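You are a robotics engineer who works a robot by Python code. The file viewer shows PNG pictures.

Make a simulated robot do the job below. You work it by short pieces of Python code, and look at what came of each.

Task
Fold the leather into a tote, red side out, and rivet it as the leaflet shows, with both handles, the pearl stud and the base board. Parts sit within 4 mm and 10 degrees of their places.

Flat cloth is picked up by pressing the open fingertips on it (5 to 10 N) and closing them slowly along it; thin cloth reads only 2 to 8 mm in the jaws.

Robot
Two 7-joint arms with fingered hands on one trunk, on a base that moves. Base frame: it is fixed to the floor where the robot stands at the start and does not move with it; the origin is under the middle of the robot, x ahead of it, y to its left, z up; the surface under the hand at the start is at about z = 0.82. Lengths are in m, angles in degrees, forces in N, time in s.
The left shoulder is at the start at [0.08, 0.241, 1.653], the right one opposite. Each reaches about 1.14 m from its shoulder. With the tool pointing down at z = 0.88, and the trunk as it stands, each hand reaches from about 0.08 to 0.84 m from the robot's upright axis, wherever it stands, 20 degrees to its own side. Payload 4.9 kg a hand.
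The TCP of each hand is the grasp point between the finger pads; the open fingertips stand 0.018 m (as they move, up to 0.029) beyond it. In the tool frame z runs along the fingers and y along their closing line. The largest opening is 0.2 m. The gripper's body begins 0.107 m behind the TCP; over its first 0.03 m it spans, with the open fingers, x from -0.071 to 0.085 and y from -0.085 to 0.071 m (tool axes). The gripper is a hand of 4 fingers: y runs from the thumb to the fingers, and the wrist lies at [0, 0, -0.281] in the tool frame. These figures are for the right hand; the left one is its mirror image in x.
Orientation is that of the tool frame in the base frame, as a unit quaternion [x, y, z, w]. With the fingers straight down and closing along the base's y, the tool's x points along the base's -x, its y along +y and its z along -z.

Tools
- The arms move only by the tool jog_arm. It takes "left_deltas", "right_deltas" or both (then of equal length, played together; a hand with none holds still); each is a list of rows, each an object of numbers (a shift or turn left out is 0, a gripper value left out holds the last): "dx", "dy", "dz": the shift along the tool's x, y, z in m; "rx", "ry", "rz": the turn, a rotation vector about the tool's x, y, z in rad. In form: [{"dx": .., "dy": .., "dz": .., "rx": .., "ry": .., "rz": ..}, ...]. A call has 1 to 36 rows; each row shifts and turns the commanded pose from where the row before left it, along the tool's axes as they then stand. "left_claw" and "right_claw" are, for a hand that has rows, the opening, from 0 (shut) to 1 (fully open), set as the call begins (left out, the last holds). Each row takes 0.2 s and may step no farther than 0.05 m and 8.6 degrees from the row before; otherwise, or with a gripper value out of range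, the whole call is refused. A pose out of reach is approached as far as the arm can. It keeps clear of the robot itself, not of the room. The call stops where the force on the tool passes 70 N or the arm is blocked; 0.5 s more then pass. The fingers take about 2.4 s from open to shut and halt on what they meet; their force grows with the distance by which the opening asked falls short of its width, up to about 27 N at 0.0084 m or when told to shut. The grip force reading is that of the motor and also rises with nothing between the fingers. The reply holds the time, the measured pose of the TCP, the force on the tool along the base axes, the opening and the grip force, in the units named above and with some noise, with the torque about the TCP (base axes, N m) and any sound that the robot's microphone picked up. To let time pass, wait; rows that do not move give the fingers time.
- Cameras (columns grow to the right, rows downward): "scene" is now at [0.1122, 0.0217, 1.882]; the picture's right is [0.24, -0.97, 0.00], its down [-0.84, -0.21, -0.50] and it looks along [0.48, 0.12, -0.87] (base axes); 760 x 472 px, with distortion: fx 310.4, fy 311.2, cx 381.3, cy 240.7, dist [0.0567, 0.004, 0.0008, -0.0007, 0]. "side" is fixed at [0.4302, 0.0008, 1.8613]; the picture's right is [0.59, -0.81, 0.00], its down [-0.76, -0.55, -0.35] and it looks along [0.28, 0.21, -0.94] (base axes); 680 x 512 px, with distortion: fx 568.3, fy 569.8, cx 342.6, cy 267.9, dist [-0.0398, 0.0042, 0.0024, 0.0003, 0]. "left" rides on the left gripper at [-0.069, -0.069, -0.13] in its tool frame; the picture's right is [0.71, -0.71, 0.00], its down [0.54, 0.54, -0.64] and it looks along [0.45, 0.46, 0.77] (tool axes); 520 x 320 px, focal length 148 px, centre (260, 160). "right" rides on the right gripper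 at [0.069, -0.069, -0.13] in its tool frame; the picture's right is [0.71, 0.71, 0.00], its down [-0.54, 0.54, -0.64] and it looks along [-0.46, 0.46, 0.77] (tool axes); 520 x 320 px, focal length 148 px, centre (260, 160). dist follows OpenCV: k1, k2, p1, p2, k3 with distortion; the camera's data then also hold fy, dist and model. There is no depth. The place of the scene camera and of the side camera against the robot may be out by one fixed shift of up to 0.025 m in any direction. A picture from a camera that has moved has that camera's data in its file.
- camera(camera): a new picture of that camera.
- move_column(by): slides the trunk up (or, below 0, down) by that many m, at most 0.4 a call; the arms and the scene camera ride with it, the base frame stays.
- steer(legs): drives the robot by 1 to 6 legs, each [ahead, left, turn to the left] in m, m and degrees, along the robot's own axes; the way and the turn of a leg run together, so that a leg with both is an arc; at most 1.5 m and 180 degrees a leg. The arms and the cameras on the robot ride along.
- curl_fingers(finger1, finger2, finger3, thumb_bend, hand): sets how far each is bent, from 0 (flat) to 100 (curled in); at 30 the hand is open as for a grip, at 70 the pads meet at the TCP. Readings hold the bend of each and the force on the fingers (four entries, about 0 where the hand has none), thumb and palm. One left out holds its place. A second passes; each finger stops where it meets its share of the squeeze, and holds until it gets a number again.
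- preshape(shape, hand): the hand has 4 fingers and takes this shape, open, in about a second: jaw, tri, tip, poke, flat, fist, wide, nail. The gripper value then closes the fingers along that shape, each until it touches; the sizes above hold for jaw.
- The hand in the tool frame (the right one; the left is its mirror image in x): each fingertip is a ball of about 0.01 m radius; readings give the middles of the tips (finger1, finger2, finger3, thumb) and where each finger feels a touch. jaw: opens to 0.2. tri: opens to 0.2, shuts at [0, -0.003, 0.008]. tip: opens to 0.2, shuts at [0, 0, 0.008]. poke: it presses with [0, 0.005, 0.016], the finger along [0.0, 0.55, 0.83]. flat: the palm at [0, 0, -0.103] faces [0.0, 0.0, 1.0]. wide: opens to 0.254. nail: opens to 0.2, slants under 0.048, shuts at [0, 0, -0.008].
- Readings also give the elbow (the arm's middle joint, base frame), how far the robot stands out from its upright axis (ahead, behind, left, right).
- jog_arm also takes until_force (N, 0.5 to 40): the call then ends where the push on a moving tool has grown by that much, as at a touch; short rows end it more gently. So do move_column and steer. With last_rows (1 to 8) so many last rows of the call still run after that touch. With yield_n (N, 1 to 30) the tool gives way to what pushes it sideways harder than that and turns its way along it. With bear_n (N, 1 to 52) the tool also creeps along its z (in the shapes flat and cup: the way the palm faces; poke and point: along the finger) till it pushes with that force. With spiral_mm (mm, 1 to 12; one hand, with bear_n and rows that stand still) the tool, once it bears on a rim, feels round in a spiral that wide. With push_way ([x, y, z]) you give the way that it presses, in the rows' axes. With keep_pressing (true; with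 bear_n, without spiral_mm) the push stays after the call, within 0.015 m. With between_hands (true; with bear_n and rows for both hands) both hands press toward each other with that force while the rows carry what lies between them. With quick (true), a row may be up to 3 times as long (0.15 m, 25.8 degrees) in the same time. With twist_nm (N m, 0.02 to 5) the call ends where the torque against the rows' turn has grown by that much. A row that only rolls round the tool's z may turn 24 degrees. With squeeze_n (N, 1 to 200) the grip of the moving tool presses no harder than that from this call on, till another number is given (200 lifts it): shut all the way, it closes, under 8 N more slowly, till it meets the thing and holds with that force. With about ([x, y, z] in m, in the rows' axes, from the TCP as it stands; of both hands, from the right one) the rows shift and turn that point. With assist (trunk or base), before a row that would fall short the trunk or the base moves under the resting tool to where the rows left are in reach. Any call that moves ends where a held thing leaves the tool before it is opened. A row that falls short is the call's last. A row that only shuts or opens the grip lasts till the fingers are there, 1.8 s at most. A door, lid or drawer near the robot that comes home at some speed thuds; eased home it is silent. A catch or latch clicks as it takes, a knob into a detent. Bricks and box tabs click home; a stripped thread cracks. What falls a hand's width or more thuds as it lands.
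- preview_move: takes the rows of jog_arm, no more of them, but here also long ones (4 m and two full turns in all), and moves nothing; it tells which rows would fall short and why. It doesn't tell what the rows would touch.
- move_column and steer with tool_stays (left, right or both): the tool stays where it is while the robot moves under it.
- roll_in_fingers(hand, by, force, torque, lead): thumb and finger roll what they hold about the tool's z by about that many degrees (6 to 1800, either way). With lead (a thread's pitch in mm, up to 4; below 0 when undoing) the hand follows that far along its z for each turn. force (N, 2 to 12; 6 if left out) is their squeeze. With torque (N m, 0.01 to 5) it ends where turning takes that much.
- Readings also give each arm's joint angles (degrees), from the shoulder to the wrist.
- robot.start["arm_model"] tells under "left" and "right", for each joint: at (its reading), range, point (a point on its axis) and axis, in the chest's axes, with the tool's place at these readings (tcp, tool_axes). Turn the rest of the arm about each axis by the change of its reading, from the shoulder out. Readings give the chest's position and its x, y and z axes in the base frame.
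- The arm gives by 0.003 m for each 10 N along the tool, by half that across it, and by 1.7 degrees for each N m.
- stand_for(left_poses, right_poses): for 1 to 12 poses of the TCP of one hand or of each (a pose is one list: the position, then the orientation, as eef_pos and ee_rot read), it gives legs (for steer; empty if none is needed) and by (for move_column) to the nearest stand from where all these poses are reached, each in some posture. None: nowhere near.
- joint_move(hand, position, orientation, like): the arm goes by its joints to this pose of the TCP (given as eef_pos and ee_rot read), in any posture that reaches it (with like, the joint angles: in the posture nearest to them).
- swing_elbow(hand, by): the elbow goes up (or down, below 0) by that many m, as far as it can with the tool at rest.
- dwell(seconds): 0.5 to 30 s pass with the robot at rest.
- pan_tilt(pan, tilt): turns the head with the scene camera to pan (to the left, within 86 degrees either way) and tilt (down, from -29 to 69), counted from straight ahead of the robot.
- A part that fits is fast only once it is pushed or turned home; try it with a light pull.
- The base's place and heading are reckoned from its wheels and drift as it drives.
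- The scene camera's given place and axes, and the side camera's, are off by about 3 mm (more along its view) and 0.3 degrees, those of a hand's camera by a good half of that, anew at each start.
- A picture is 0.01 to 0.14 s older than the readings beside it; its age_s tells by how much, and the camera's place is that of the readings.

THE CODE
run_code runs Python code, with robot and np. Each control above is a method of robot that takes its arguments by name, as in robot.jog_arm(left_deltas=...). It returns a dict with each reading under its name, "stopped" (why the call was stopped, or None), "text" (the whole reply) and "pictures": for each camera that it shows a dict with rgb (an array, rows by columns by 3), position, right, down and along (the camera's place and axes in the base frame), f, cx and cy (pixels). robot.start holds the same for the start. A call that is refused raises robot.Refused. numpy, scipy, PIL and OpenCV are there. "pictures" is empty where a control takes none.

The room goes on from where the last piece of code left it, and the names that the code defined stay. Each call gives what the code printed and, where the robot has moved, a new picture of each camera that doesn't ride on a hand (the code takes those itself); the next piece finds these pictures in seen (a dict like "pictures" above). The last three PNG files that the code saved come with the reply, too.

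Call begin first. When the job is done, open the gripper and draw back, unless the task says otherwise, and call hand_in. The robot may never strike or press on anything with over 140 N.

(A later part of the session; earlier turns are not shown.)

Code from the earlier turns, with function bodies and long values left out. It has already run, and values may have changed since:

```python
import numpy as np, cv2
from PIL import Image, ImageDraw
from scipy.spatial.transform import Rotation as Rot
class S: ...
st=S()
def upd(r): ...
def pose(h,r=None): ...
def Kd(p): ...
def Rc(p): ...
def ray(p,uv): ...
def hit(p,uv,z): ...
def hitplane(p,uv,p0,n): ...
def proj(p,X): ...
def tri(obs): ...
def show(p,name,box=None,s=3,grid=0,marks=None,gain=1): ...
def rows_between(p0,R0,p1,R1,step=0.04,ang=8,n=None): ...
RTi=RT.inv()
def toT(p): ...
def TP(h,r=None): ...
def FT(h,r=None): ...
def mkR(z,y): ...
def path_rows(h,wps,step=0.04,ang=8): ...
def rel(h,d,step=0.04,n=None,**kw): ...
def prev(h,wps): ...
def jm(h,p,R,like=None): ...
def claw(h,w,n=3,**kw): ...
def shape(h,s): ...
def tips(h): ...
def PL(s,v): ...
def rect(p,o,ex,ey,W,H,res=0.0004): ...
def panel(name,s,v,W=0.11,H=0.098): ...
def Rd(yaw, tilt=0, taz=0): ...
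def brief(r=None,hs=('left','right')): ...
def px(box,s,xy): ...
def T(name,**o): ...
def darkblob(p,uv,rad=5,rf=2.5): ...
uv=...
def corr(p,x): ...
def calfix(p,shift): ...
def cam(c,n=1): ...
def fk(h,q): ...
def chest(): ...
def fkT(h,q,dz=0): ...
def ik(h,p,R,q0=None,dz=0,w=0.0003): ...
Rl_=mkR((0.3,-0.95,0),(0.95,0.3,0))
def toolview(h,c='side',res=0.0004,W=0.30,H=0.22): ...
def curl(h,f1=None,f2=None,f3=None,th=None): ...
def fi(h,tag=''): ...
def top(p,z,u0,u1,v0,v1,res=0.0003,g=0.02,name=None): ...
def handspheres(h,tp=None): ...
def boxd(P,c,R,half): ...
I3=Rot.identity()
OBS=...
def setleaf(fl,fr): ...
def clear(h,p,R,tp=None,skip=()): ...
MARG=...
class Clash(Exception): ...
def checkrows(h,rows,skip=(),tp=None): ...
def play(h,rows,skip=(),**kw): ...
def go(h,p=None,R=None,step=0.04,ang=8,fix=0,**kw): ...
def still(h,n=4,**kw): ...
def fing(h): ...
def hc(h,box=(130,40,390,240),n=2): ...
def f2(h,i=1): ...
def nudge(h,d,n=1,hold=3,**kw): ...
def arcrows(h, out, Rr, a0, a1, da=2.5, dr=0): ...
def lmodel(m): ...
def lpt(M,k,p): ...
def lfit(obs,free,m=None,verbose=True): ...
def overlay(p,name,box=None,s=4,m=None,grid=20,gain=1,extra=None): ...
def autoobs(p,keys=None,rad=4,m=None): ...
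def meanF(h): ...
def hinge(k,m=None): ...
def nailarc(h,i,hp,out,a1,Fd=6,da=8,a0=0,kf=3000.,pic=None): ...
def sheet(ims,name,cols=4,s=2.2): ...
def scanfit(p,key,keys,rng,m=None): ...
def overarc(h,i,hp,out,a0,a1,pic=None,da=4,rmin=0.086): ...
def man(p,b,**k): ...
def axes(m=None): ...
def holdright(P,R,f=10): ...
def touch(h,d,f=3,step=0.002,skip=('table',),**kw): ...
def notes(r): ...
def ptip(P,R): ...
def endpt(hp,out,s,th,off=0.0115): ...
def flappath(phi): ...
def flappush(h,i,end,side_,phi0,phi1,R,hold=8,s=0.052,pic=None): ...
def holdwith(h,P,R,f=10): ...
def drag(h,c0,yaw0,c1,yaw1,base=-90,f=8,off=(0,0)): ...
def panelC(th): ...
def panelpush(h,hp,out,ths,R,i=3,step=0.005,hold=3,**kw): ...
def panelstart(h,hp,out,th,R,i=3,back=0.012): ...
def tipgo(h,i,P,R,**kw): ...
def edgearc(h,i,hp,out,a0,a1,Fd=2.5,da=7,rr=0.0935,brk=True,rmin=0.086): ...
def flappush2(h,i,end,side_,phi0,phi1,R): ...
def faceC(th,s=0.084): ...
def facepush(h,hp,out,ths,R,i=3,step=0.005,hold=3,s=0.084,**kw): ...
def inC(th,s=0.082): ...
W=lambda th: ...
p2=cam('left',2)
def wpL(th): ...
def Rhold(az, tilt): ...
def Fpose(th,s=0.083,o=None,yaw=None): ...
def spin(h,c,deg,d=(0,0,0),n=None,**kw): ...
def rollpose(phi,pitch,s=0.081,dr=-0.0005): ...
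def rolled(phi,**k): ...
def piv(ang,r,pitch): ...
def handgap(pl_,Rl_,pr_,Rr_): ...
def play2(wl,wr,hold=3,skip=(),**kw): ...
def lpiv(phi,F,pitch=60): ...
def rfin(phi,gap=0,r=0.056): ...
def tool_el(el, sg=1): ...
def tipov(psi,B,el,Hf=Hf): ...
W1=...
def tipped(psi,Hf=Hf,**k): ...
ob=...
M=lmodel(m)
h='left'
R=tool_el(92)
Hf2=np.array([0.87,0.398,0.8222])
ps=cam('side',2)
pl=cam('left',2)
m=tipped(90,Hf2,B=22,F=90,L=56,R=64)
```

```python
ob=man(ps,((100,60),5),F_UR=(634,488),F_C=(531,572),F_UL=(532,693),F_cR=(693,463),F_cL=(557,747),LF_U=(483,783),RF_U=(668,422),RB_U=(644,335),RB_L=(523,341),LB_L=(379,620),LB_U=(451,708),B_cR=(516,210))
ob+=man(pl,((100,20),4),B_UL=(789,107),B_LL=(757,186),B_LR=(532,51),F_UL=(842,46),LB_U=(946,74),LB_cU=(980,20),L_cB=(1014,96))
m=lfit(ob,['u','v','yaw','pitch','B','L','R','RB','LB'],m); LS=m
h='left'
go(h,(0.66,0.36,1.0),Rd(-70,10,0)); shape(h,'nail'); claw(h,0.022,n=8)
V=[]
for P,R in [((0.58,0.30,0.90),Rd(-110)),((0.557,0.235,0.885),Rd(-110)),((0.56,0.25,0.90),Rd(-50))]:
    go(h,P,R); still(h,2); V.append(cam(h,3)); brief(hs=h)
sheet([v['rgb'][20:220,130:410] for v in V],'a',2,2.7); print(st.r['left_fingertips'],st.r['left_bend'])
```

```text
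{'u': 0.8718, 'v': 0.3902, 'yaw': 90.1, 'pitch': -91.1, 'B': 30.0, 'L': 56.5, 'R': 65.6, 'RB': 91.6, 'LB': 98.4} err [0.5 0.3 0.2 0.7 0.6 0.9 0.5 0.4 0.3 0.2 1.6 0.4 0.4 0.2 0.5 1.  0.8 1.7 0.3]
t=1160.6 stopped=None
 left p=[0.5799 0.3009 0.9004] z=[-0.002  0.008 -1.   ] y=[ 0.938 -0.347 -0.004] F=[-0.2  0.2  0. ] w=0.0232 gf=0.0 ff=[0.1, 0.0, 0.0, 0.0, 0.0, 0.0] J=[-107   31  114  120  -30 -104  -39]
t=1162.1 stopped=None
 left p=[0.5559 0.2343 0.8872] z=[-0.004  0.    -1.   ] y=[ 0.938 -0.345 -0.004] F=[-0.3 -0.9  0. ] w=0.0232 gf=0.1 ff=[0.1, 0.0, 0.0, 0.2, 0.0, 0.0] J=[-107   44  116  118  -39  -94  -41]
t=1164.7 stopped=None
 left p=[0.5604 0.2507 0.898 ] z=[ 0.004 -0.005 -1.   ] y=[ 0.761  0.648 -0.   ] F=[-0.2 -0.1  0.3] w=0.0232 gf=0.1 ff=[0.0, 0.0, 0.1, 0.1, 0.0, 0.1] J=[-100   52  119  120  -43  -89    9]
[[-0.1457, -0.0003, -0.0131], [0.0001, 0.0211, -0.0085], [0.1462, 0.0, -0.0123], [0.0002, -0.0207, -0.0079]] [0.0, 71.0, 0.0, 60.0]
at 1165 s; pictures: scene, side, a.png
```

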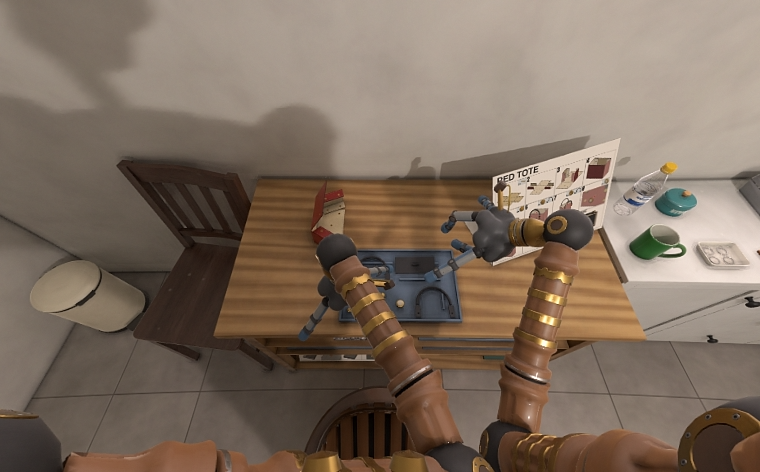

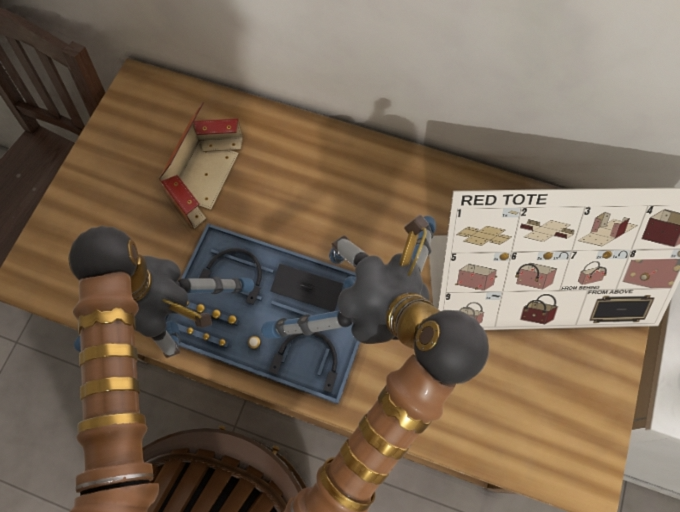

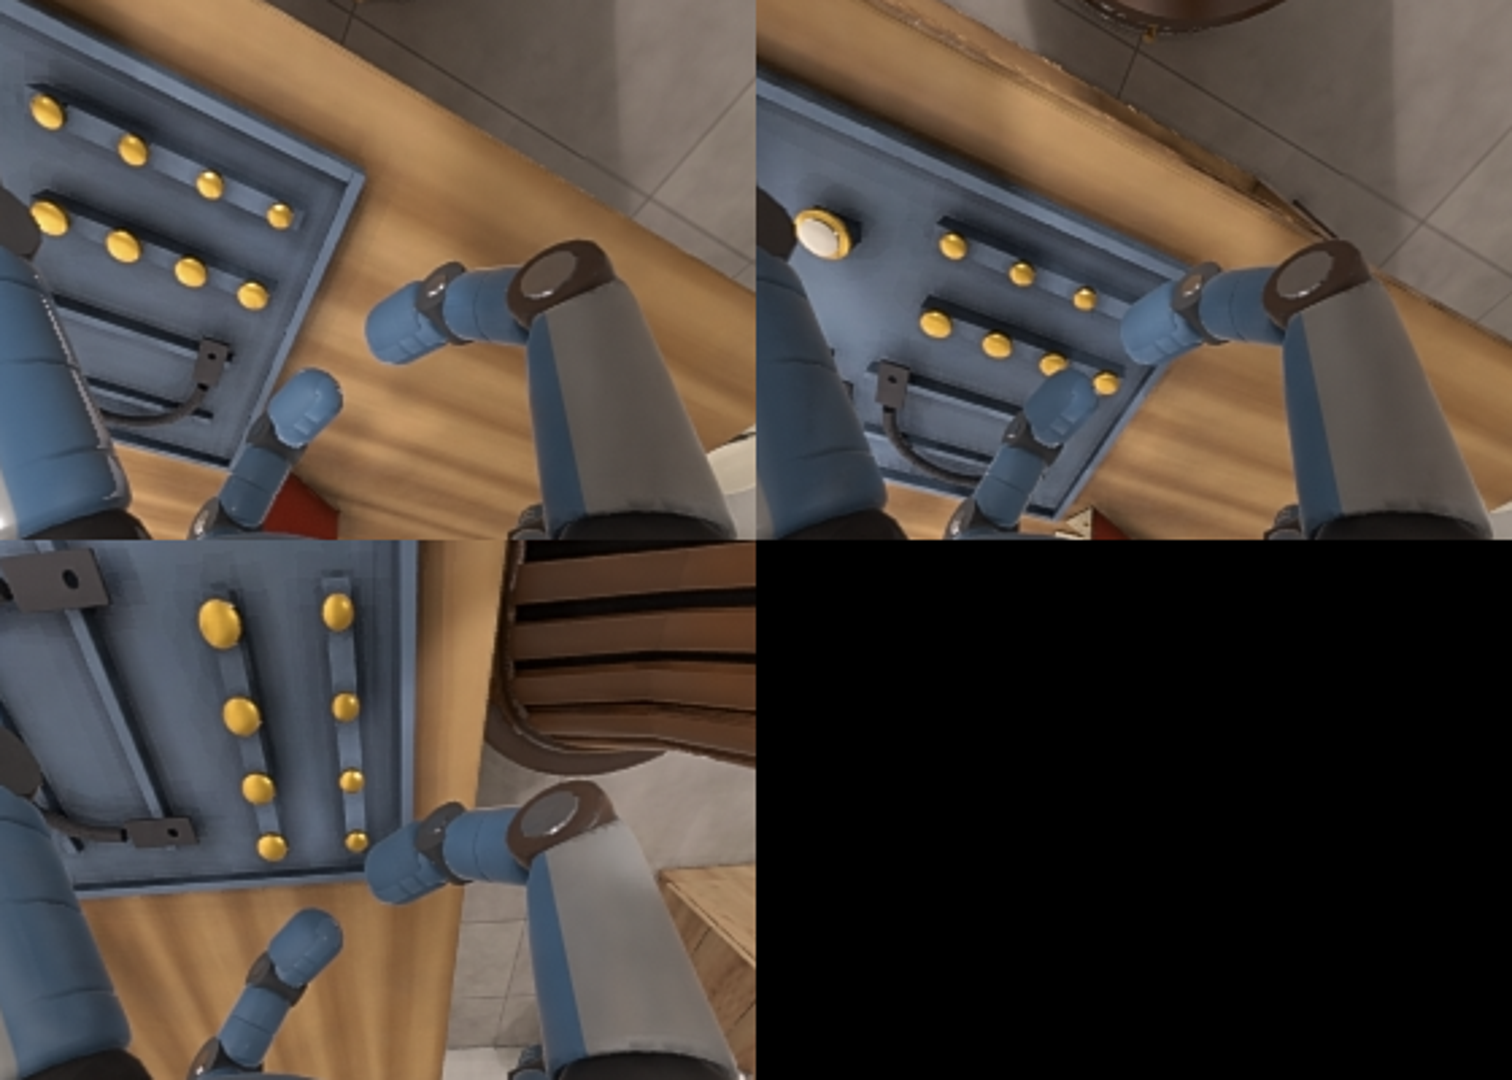

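```python
r=upd(robot.move_column(by=0.07,tool_stays='both')); notes(r); print(chest()[0],RTi.apply(st.r['left_elbow']))
r=upd(robot.swing_elbow(hand='left',by=-0.35)); notes(r); brief(); print(RTi.apply(st.r['left_elbow']))
def goldblob(p,uv,rad=9):
    x0,y0=int(round(uv[0])),int(round(uv[1])); 
    if not(rad<x0<p['rgb'].shape[1]-rad and rad<y0<p['rgb'].shape[0]-rad): return None
    I=p['rgb'][y0-rad:y0+rad+1,x0-rad:x0+rad+1].astype(float); I=cv2.resize(I,None,fx=4,fy=4,interpolation=cv2.INTER_CUBIC)
    s=(I[...,0]-I[...,2])/(I[...,0]+I[...,2]+20); M=((s>0.12)|(I[...,0]>200)).astype(np.uint8)
    n,lab,stt,cen=cv2.connectedComponentsWithStats(M); c=np.array([rad*4+1.5]*2)
    ok=[i for i in range(1,n) if stt[i,4]>200]
    if not ok: return None
    i=min(ok,key=lambda i:np.linalg.norm(cen[i]-c))
    return np.array([x0-rad,y0-rad])+(cen[i]+0.5)/4-0.5,np.sqrt(stt[i,4]/np.pi)/2
RIV={}
for nm,u in(('s',0.557),('l',0.602)):
    for i,v in enumerate((0.2545,0.222,0.190,0.158)):
        X=np.array([u,v,0.842]); ob=[]
        for j,p in enumerate(V):
            if (nm,i,j) in (('s',0,1),('l',1,1),('l',0,1),('l',3,0)): continue
            g=goldblob(p,proj(p,X)[0],11)
            if g is not None: ob.append((p,g[0]))
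        if len(ob)>1:
            Xn,e=tri(ob); RIV[nm+str(i)]=Xn; print(nm,i,Xn,np.round(e,2),len(ob))
```

```text
[0.1345 0.1641 1.5772] [0.1875 0.0848 1.2663]
  >>left hand out of reach, approached as far as the arm can: row 1
t=1167.4 stopped=None
 left p=[0.5599 0.2513 0.8979] z=[ 0.005 -0.003 -1.   ] y=[0.762 0.647 0.002] F=[-0.3 -0.9 -0.7] w=0.0232 gf=0.0 ff=[0.0, 0.1, 0.1, 0.0, 0.0, 0.0] J=[-107   42  121  112  -34  -88   20]
 right p=[ 0.6984 -0.0278  1.0284] z=[ 0.403  0.577 -0.71 ] y=[-0.407 -0.582 -0.704] F=[-0.1 -0.2 -0.5] w=0.0289 gf=0.1 ff=[0.0, 0.0, 0.0, 0.1, 0.0, 0.1] J=[ 35  -8 -16 117  41 -94 114]
[0.1645 0.1271 1.2301]
s 0 [0.5574 0.2554 0.8462] [0.62 0.5 ] 2
s 1 [0.5578 0.2236 0.8446] [0.87 0.39 0.39] 3
s 2 [0.5577 0.1919 0.8448] [0.86 0.31 0.44] 3
s 3 [0.5578 0.1602 0.8447] [0.99 0.37 0.49] 3
l 0 [0.602  0.2556 0.8456] [0.44 0.42] 2
l 1 [0.6022 0.2238 0.8452] [0.45 0.45] 2
l 2 [0.6021 0.1921 0.8445] [0.74 0.34 0.43] 3
l 3 [0.6019 0.16   0.8441] [0.   0.01] 2
at 1167 s; pictures: scene, side
```

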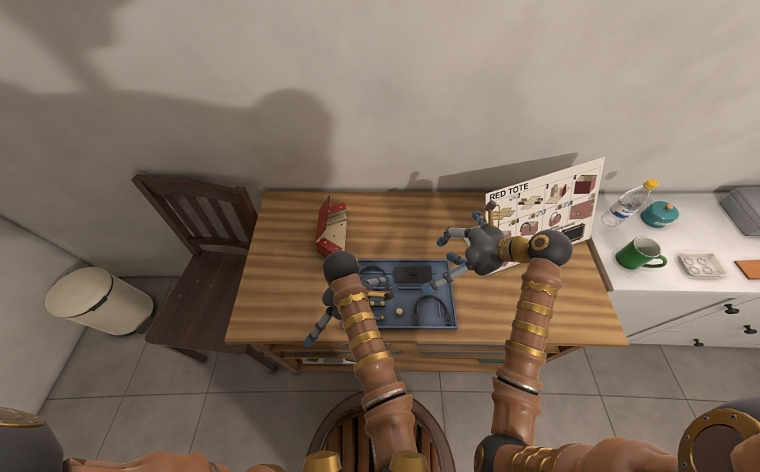

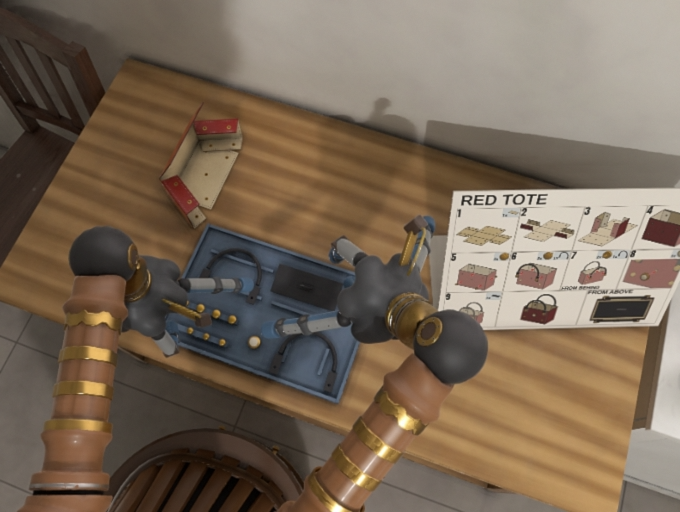

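```python
h='left'
go(h,(0.62,0.36,0.98),Rd(-70)); q0=np.array(st.r['left_joint angles'],float)
Pt,Rt=np.array([0.62,0.40,0.98]),Rd(-80); q1,e,ea_=ik(h,Pt,Rt); print(q0,q1.round(0),e)
for f in np.linspace(0,1,9):
    p,R,pts=fkT(h,q0+(q1-q0)*f); print(p,R.as_matrix()[:,2].round(2),'elbow',pts[3].round(2),{k:round(v,2) for k,v in clear(h,p,R).items() if v<0.15})
```

```text
[ -86.9   37.2  108.6  117.3  -35.8 -101.2  -14.1] [  72.   -9.  -66.  117.   -9. -113.    1.] 0.00024201309764082486
[0.6169 0.3607 0.9821] [-0.  0. -1.] elbow [0.26 0.15 1.22] {'tray': 0.15, 'trayin': 0.14}
[0.7238 0.438  1.0668] [ 0.19  0.09 -0.98] elbow [0.34 0.21 1.2 ] {}
[0.7734 0.5137 1.1307] [ 0.3   0.2  -0.93] elbow [0.38 0.28 1.18] {}
[0.7811 0.57   1.1562] [ 0.32  0.3  -0.9 ] elbow [0.38 0.35 1.17] {}
[0.7595 0.6007 1.1399] [ 0.27  0.36 -0.89] elbow [0.36 0.4  1.16] {}
[0.7177 0.6012 1.0924] [ 0.19  0.36 -0.91] elbow [0.31 0.43 1.14] {}
[0.6678 0.5657 1.0344] [ 0.1   0.29 -0.95] elbow [0.27 0.42 1.13] {}
[0.6287 0.4943 0.9901] [ 0.02  0.17 -0.99] elbow [0.23 0.39 1.13] {'table': 0.15, 'tray': 0.15, 'trayin': 0.14}
[0.6199 0.4    0.9798] [ 0.  0. -1.] elbow [0.23 0.34 1.14] {'tray': 0.15, 'trayin': 0.13}
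at 1169 s; pictures: scene, side
```

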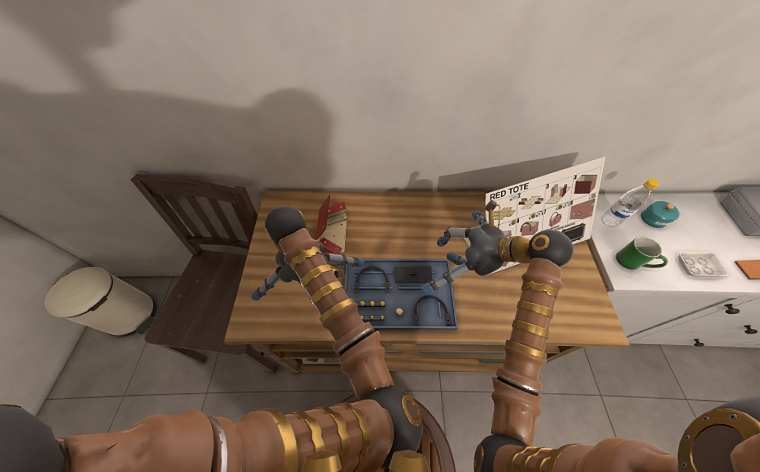

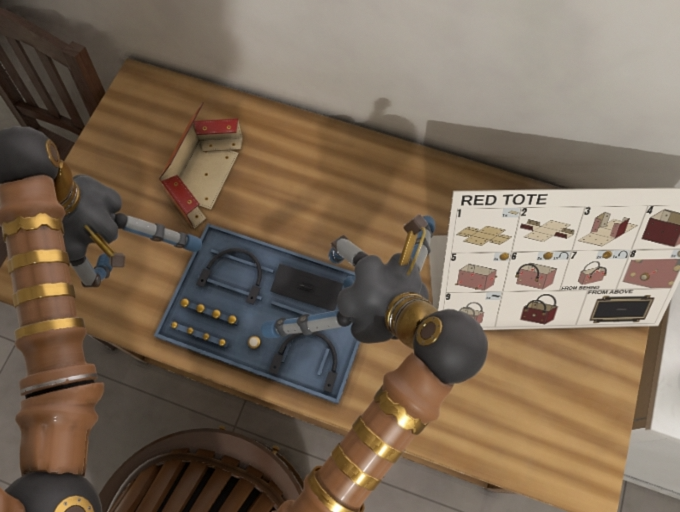

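```python
h='left'
Pt,Rt=np.array([0.62,0.42,0.95]),Rd(-80,15,0); q1,e,ea_=ik(h,Pt,Rt); print(q1.round(0),e)
jm(h,Pt,Rt,like=q1); brief(hs=h)
for z in (0.845,0.88,0.92): print(z,ik(h,np.array([0.557,0.25,z]),Rd(-110))[0].round(0))
print(ik(h,np.array([0.82,0.36,0.93]),Rd(-110))[0].round(0),ik(h,np.array([0.92,0.36,0.90]),Rd(-110)))
print(ik('right',np.array([0.92,0.31,0.893]),Rhold(-105,30)),ik('right',np.array([0.82,0.31,0.893]),Rhold(-75,30)))
```

```text
[ 13. -14.  -9. 121.  -1. -93.   5.] 3.7557825124426495e-06
t=1176.0 stopped=None
 left p=[0.6199 0.4212 0.9502] z=[ 0.26  -0.003 -0.966] y=[0.951 0.175 0.255] F=[0.6 0.5 0.9] w=0.0232 gf=0.1 ff=[0.0, 0.1, 0.1, 0.1, 0.1, 0.0] J=[ 13 -14  -9 122  -1 -93   5]
0.845 [  2. -10. -22. 104.  -4. -95.  -1.]
0.88 [   2.  -10.  -22.  109.   -4. -100.   -1.]
0.92 [   2.  -10.  -23.  114.   -4. -105.   -1.]
[   7.   22.  -16.   79.    6. -100.  -11.] (array([  2.8223,  37.8964, -15.0685,  48.9351,   9.2976, -85.9396, -11.8242]), np.float64(4.702994501223811e-06), np.float64(0.001863347961625282))
(array([-18.2188,  40.0565,  21.8616,  23.3179,  54.7936, -57.0137,  74.5738]), np.float64(1.2565951896005638e-05), np.float64(0.004034579876796227)) (array([-15.5404,  46.7326,  25.8949,  11.0497,  39.4569, -75.7505,  58.6981]), np.float64(0.005281806828334688), np.float64(2.0121228565502163))
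at 1176 s; pictures: scene, side
```

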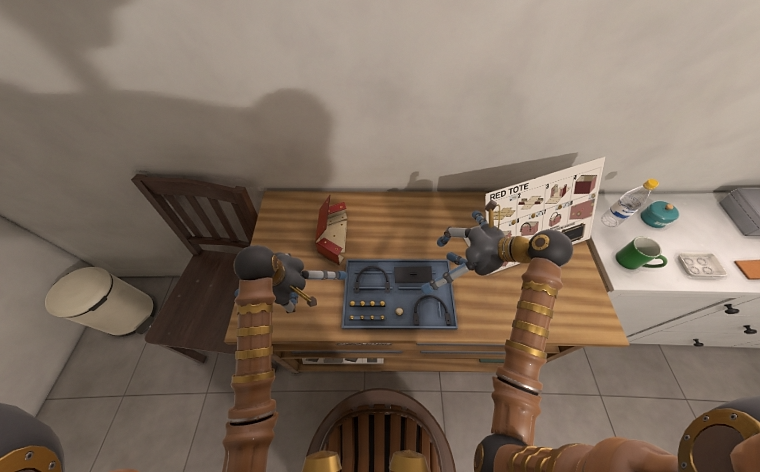

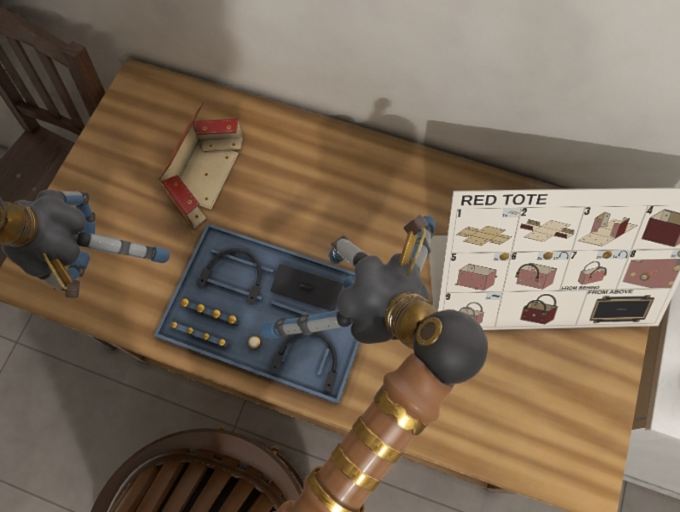

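```python
h='left'
r=upd(robot.move_column(by=-0.035,tool_stays='both')); notes(r); print(chest()[0])
RN=Rd(-110)
go(h,(0.57,0.30,0.90),RN); claw(h,0.004,n=6); print(st.r['left_fingertips'],st.r['left_gripper_width'])
def probe(h,z0,z1,dz=0.001,thr=0.5,skip=('table','tray','trayin')):
    # step down until a fingertip feels something; returns list of (z,force)
    out=[]
    while TP(h)[0][2]>z1:
        nudge(h,(0,0,-dz),hold=2,skip=skip); ff=st.r[h+'_finger forces']; out.append((round(TP(h)[0][2],4),ff[1],ff[4],ff[0],ff[2]))
        if max(ff[:5])>thr: break
    return out
SK=('table','tray','trayin')
for P in ((0.5577,0.2555),(0.5577,0.2396)):
    go(h,(P[0],P[1],0.862),RN,fix=1,skip=SK); go(h,(P[0],P[1],0.853),RN,fix=2,skip=SK)
    o_=probe(h,0.853,0.836,thr=1.2); print(o_[-4:]); fing(h); i0=hc(h,(200,100,320,200))
    V.append(i0); rel(h,(0,0,0.012),skip=SK)
sheet(V[-2:],'a',2,6)
```

```text
[0.1338 0.1672 1.5438]
[[-0.1457, -0.0003, -0.0131], [-0.0002, 0.0125, -0.0081], [0.1424, -0.0001, -0.009], [-0.0002, -0.0116, -0.0079]] 0.004
[(np.float64(0.843), 0.0, 0.1, 0.0, 0.0), (np.float64(0.8426), 0.1, 0.1, 0.0, 0.1), (np.float64(0.8425), 0.4, 0.7, 0.0, 0.0), (np.float64(0.8421), 2.1, 3.2, 0.0, 0.0)]
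  ff [0.0, 2.1, 0.0, 0.1, 3.2, 0.0] w 0.0042 gf 0.1 meanF [-0.5  0.9  3.3] p [0.5594 0.2551 0.8421] tips [[0.5711, 0.2506, 0.8502], [0.5485, 0.2589, 0.85]] touch [None, [0.5646, 0.2528, 0.8429], None, [0.5544, 0.2571, 0.8424]]
[(np.float64(0.8519), 1.5, 1.4, 0.1, 0.0)]
  ff [0.1, 1.5, 0.0, 0.1, 1.4, 0.0] w 0.0036 gf 0.0 meanF [ 0.2  0.1 -0.2] p [0.5584 0.239  0.8519] tips [[0.5692, 0.2354, 0.8602], [0.5474, 0.2428, 0.8598]] touch [None, [0.5623, 0.2365, 0.8512], None, [0.5535, 0.2397, 0.851]]
at 1200 s; pictures: scene, side, a.png
```

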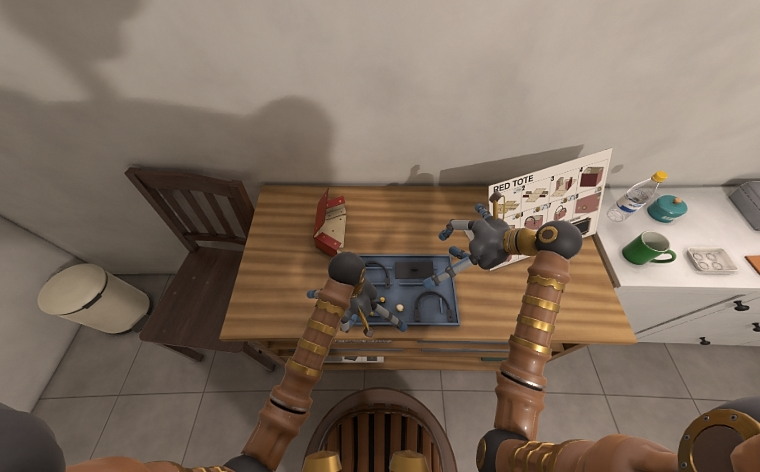

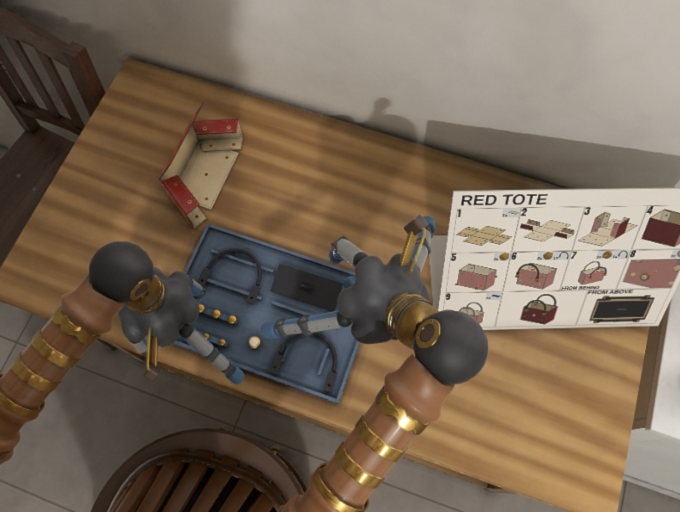

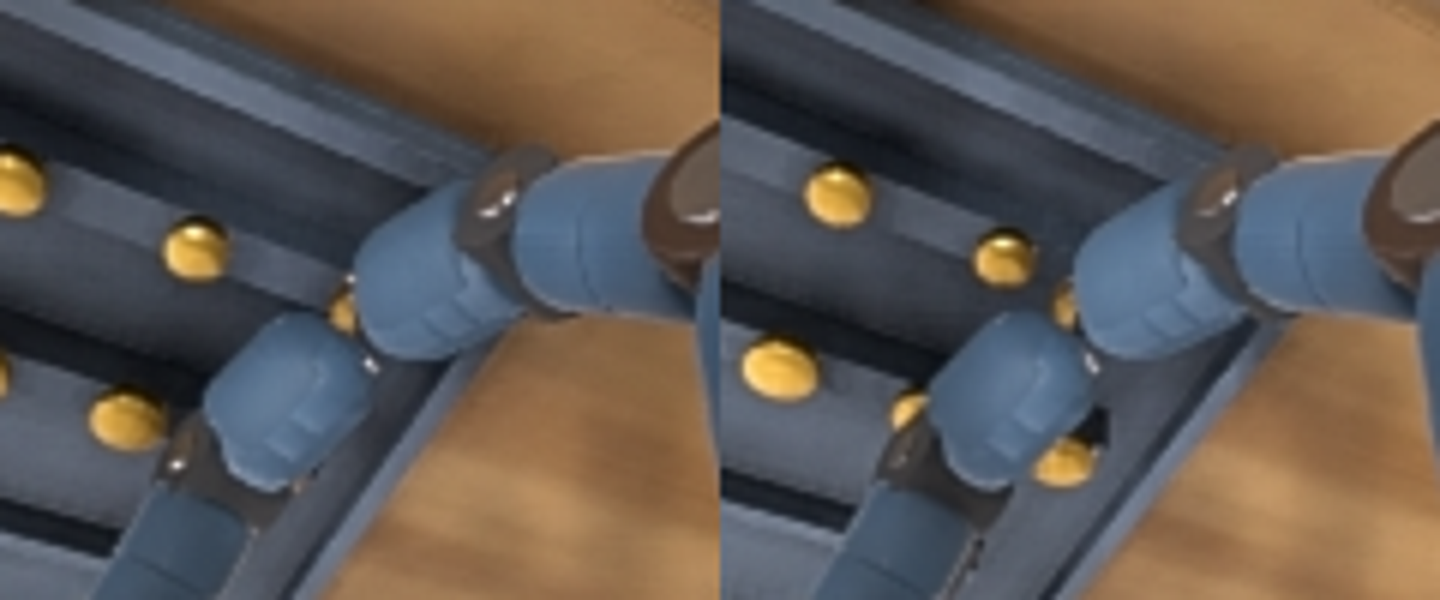

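```python
h='left'; fing(h)
rel(h,(0,0,0.04),step=0.01); go(h,(0.68,0.22,1.08),Rd(-90,35,0),step=0.025,ang=5); fing(h); brief(hs=h)
CAMO={'right':np.array([0.069,-0.069,-0.13]),'left':np.array([-0.069,-0.069,-0.13])}
CAMR={'right':np.array([[0.71,0.71,0],[-0.54,0.54,-0.64],[-0.46,0.46,0.77]]).T,'left':np.array([[0.71,-0.71,0],[0.54,0.54,-0.64],[0.45,0.46,0.77]]).T}
def viewsearch(g,X,dirs,d=0.07,n=4000,seed=0,top_=5):
    # poses of hand g whose camera sits at X+d*dir and sees X
    rs=np.random.RandomState(seed); out=[]
    for R in Rot.random(n,random_state=seed):
        dr=dirs[rs.randint(len(dirs))]; c=X+d*dr; v=(R.inv().apply(-dr))@CAMR[g]
        if v[2]<0.6 or abs(v[0]/v[2])>1.0 or not(-0.9<v[1]/v[2]<0.15): continue
        p=c-R.apply(CAMO[g]); cl=min(clear(g,p,R).values())
        if cl>0.008: out.append((cl,p,R,dr))
    out.sort(key=lambda t:-t[0]); res_=[]
    for cl,p,R,dr in out[:25]:
        q,e,ea_=ik(g,p,R,q0=st.r[g+'_joint angles'])
        if e<0.002: res_.append((np.abs(q-st.r[g+'_joint angles']).sum(),cl,p,R,dr,q))
    res_.sort(key=lambda t:t[0]); return res_[:top_]
pL,RL=TP('left'); X=pL+RL.apply([0,0,0.004])
dirs=[RL.apply(np.array([-1,y,z])/np.linalg.norm([1,y,z])) for y in(-0.2,0,0.2) for z in(0,0.15,0.3)]
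S_=viewsearch('right',X,dirs,0.065)
for s in S_: print(round(s[0]),round(s[1],3),s[2],s[3].as_matrix()[:,2].round(2),s[3].as_matrix()[:,1].round(2),s[5].round(0))
```

```text
ff [0.1, 1.4, 0.1, 0.0, 1.3, 0.0] w 0.0038 gf 0.1 meanF [ 0.1 -0.1  0.6] p [0.5571 0.2392 0.8633] tips [[0.5679, 0.2356, 0.8716], [0.5461, 0.243, 0.8712]] touch [None, [0.5612, 0.2362, 0.8627], None, [0.5525, 0.2403, 0.8621]]
  ff [0.0, 1.9, 0.0, 0.0, 2.0, 0.0] w 0.0039 gf 0.1 meanF [ 0.8 -0.2  0.5] p [0.6806 0.2192 1.0787] tips [[0.6855, 0.2194, 1.0916], [0.6666, 0.219, 1.0785]] touch [None, [0.685, 0.2181, 1.081], None, [0.6765, 0.2193, 1.0743]]
t=1203.1 stopped=None
 left p=[0.6806 0.2192 1.0787] z=[ 0.573  0.007 -0.819] y=[0.819 0.002 0.573] F=[ 0.8 -0.2  0.5] w=0.0039 gf=0.1 ff=[0.0, 1.9, 0.0, 0.0, 2.0, 0.0] J=[ -3  -5 -27 132 -19 -95  22]
234 0.026 [0.7343 0.2736 0.9678] [ 0.37  0.93 -0.08] [ 0.55 -0.29 -0.78] [ 21.  -2. -31.  82.  89. -57.  43.]
247 0.026 [0.7135 0.2843 0.9774] [0.43 0.9  0.04] [ 0.52 -0.21 -0.82] [ 23.  -6. -33.  82.  99. -55.  38.]
254 0.022 [0.741  0.2799 0.9891] [0.43 0.9  0.03] [ 0.57 -0.25 -0.78] [ 21.  -3. -32.  82.  98. -53.  37.]
280 0.026 [0.7425 0.2754 0.9831] [0.55 0.83 0.09] [ 0.57 -0.3  -0.77] [ 22.  -6. -35.  81. 108. -47.  25.]
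293 0.02 [0.6586 0.3    1.0002] [-0.2   0.96  0.22] [ 0.66  0.29 -0.69] [  7.  14. -27.  57. 110. -89.  24.]
at 1203 s; pictures: scene, side
```

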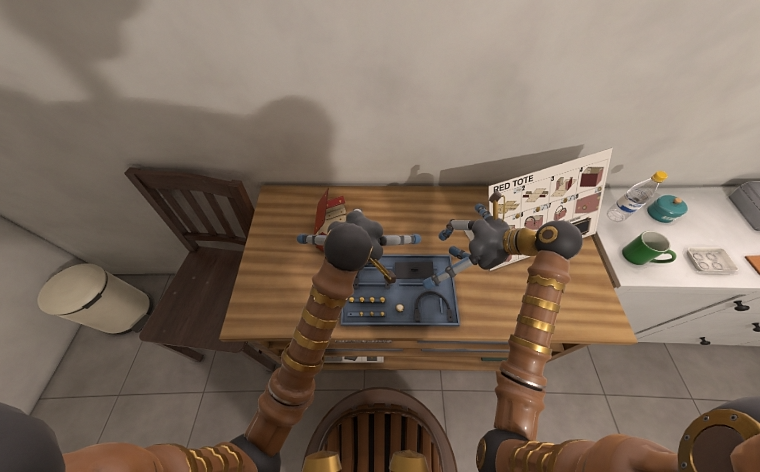

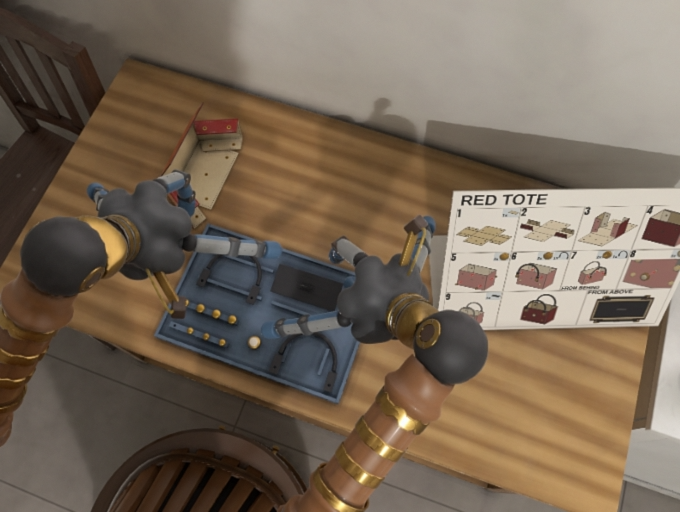

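```python
OBS['bag']=((0.872,0.345,0.90),I3,(0.13,0.052,0.08)); MARG['bag']=0.006
_,cl,pv,Rv,dr,q=S_[0]
sh=np.array([-0.02,-0.06,0.0])
go('left',pL+sh+[0,0.07,0.0],RL,step=0.02)
go('right',pv+sh+[0,-0.10,0.02],Rv); go('right',pv+sh+[0,-0.0,0],Rv)
p1=cam('right',2)
go('left',pL+sh,RL,step=0.015); still('left',2); fing('left')
p2=cam('right',4)
pl_,Rl_=TP('left'); uv=proj(p2,pl_)[0]; print(uv,np.linalg.norm(p2['position']-pl_))
show(p2,'a',(uv[0]-70,uv[1]-55,uv[0]+70,uv[1]+55),8,marks=proj(p2,[pl_,pl_+Rl_.apply([0,0,0.01])])); show(p2,'b',None,2)
```

```text
Traceback (most recent call last):
  File "code128", line 5, in <module>
    go('right',pv+sh+[0,-0.10,0.02],Rv); go('right',pv+sh+[0,-0.0,0],Rv)
                                         ~~^^^^^^^^^^^^^^^^^^^^^^^^^^^^^
Clash: right row 2/3: other -0.0069 at [0.7147 0.1813 0.9746]
at 1206 s; pictures: scene, side
```

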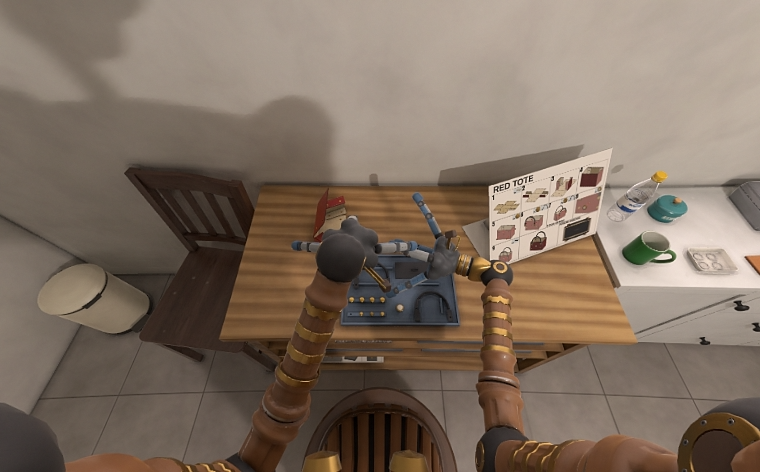

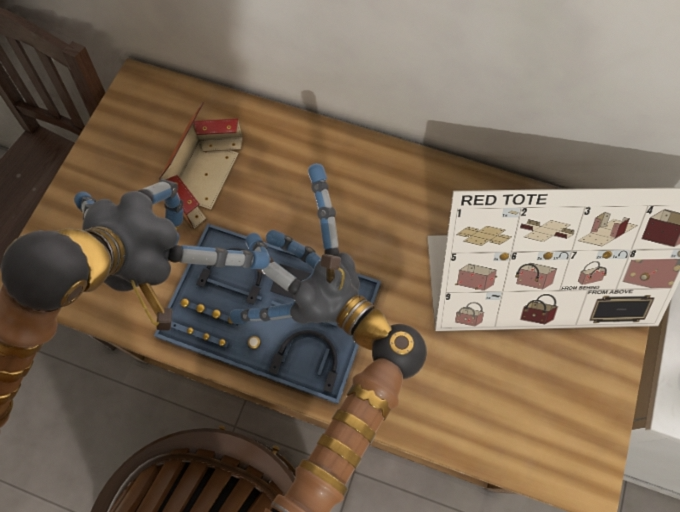

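```python
go('left',pL+sh+[0,0.03,0.07],RL,step=0.02)
go('right',pv+sh,Rv)
go('left',pL+sh+[0,0,0.03],RL,step=0.015); go('left',pL+sh,RL,step=0.01); still('left',2); fing('left')
p2=cam('right',4)
pl_,Rl_=TP('left'); uv=proj(p2,pl_)[0]; print(uv,np.linalg.norm(p2['position']-pl_),Rl_.inv().apply(p2['position']-pl_))
show(p2,'a',(uv[0]-70,uv[1]-55,uv[0]+70,uv[1]+55),8,marks=proj(p2,[pl_,pl_+Rl_.apply([0,0,0.01])])); show(p2,'b',None,2)
```

```text
ff [0.0, 1.9, 0.1, 0.1, 1.9, 0.0] w 0.0032 gf 0.0 meanF [0.  0.1 0. ] p [0.6612 0.1578 1.0781] tips [[0.6668, 0.1578, 1.0923], [0.6472, 0.1575, 1.0779]] touch [None, [0.6666, 0.1572, 1.08], None, [0.6573, 0.1567, 1.0748]]
[102.8515   9.8784] 0.06467916956172218 [-0.0627  0.01    0.0121]
at 1212 s; pictures: scene, side, a.png, b.png
```

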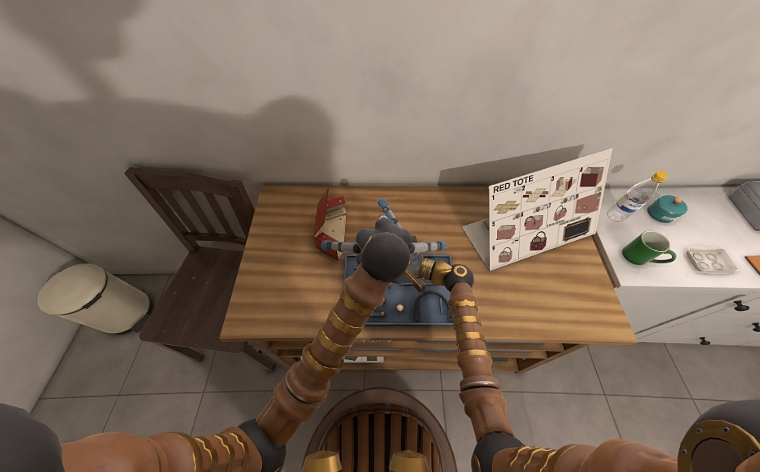

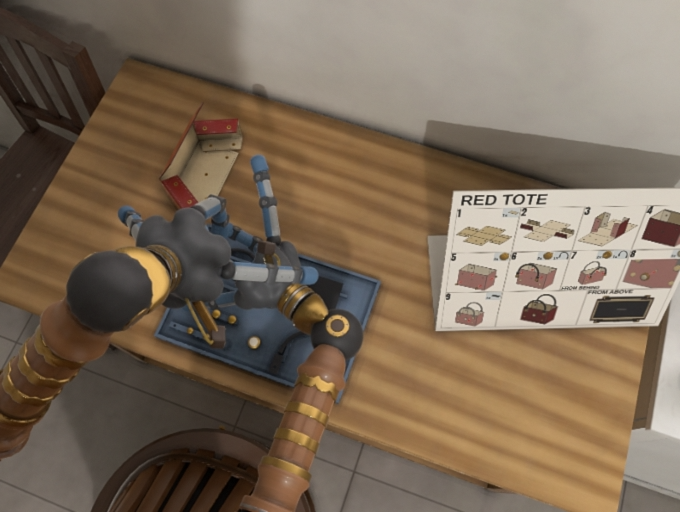

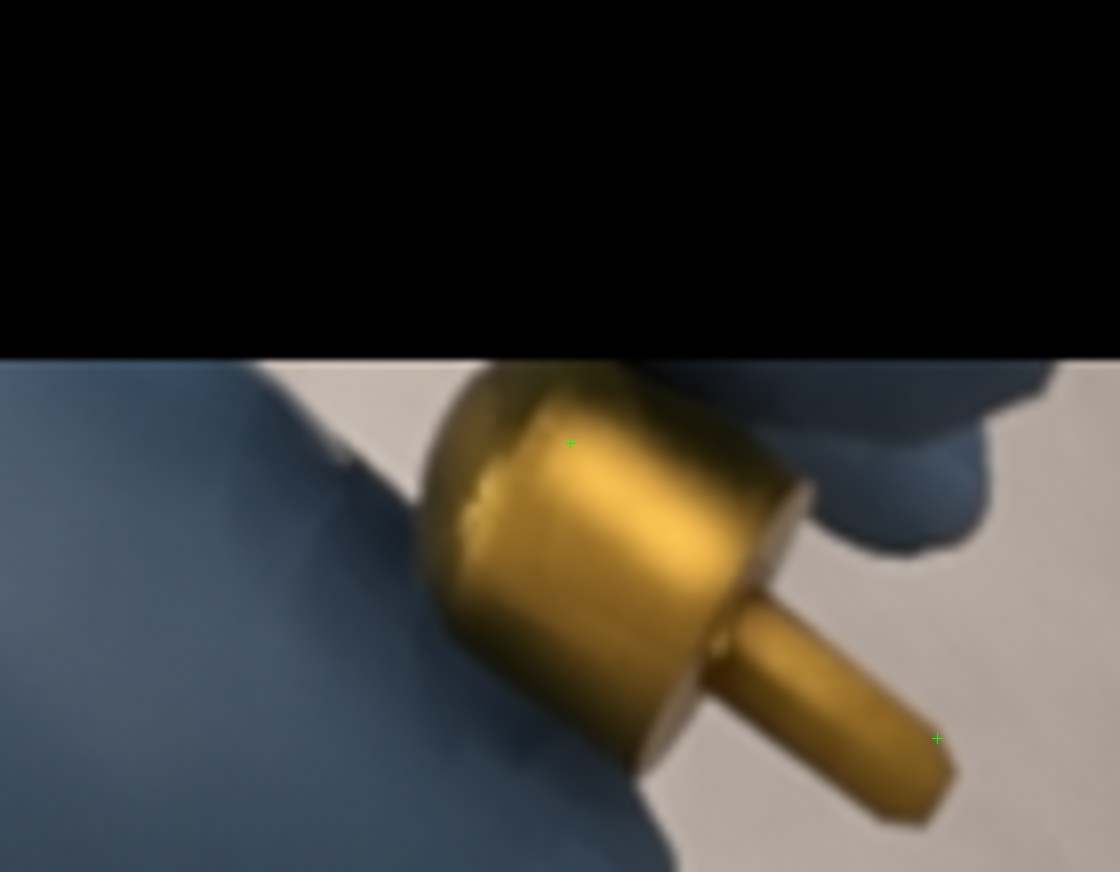

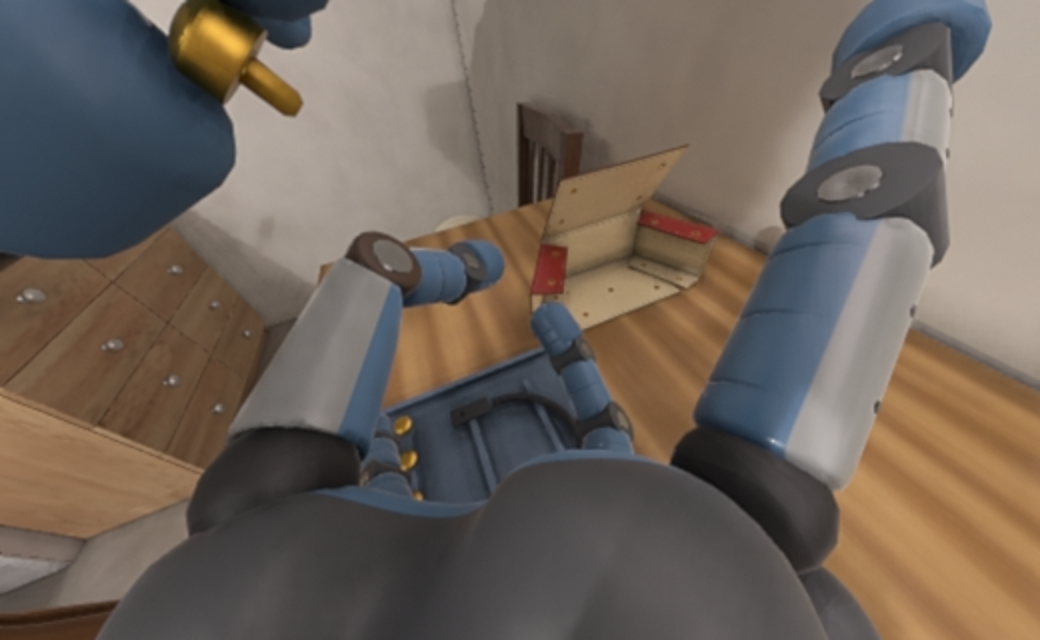

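```python
go('left',pl_+np.array([0.004,0.004,-0.008]),RL,step=0.005); still('left',2); p2=cam('right',4); pl_,Rl_=TP('left')
def toolrect(p,h,W=0.036,z0=-0.014,Hh=0.032,res=0.00004,name='a',plane='y'):
    pl_,Rl_=TP(h); ex=Rl_.apply([0,1,0] if plane=='y' else [1,0,0]); ez=Rl_.apply([0,0,1])
    im=rect(p,pl_-ex*W/2+ez*z0,ex,ez,W,Hh,res); I=Image.fromarray(im); d=ImageDraw.Draw(I)
    for y in np.arange(-16,17,2):
        for z in np.arange(-12,18,2):
            X,Y=(y/1000+W/2)/res,(z/1000-z0)/res; d.line([X-2,Y,X+2,Y],fill=(0,255,255)); d.line([X,Y-2,X,Y+2],fill=(0,255,255))
        d.text(((y/1000+W/2)/res-4,2),str(y),fill=(255,255,0))
    for z in np.arange(-12,18,2): d.text((2,(z/1000-z0)/res-5),str(z),fill=(255,255,0))
    I.save(name+'.png')
toolrect(p2,'left'); print(Rl_.inv().apply(p2['position']-pl_),st.r['left_fingertips']); fing('left')
```

```text
[-0.0665  0.0106  0.0047] [[-0.1457, -0.0003, -0.0131], [0.0001, 0.0127, -0.0084], [0.1441, -0.0006, -0.0108], [-0.0002, -0.0116, -0.0079]]
  ff [0.0, 1.9, 0.0, 0.0, 1.8, 0.0] w 0.0042 gf 0.1 meanF [ 0.1  0.2 -0.2] p [0.665  0.1617 1.0715] tips [[0.6706, 0.1618, 1.0856], [0.651, 0.1614, 1.0714]] touch [None, [0.6701, 0.1604, 1.0735], None, [0.6609, 0.1621, 1.0676]]
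at 1213 s; pictures: scene, side, a.png
```

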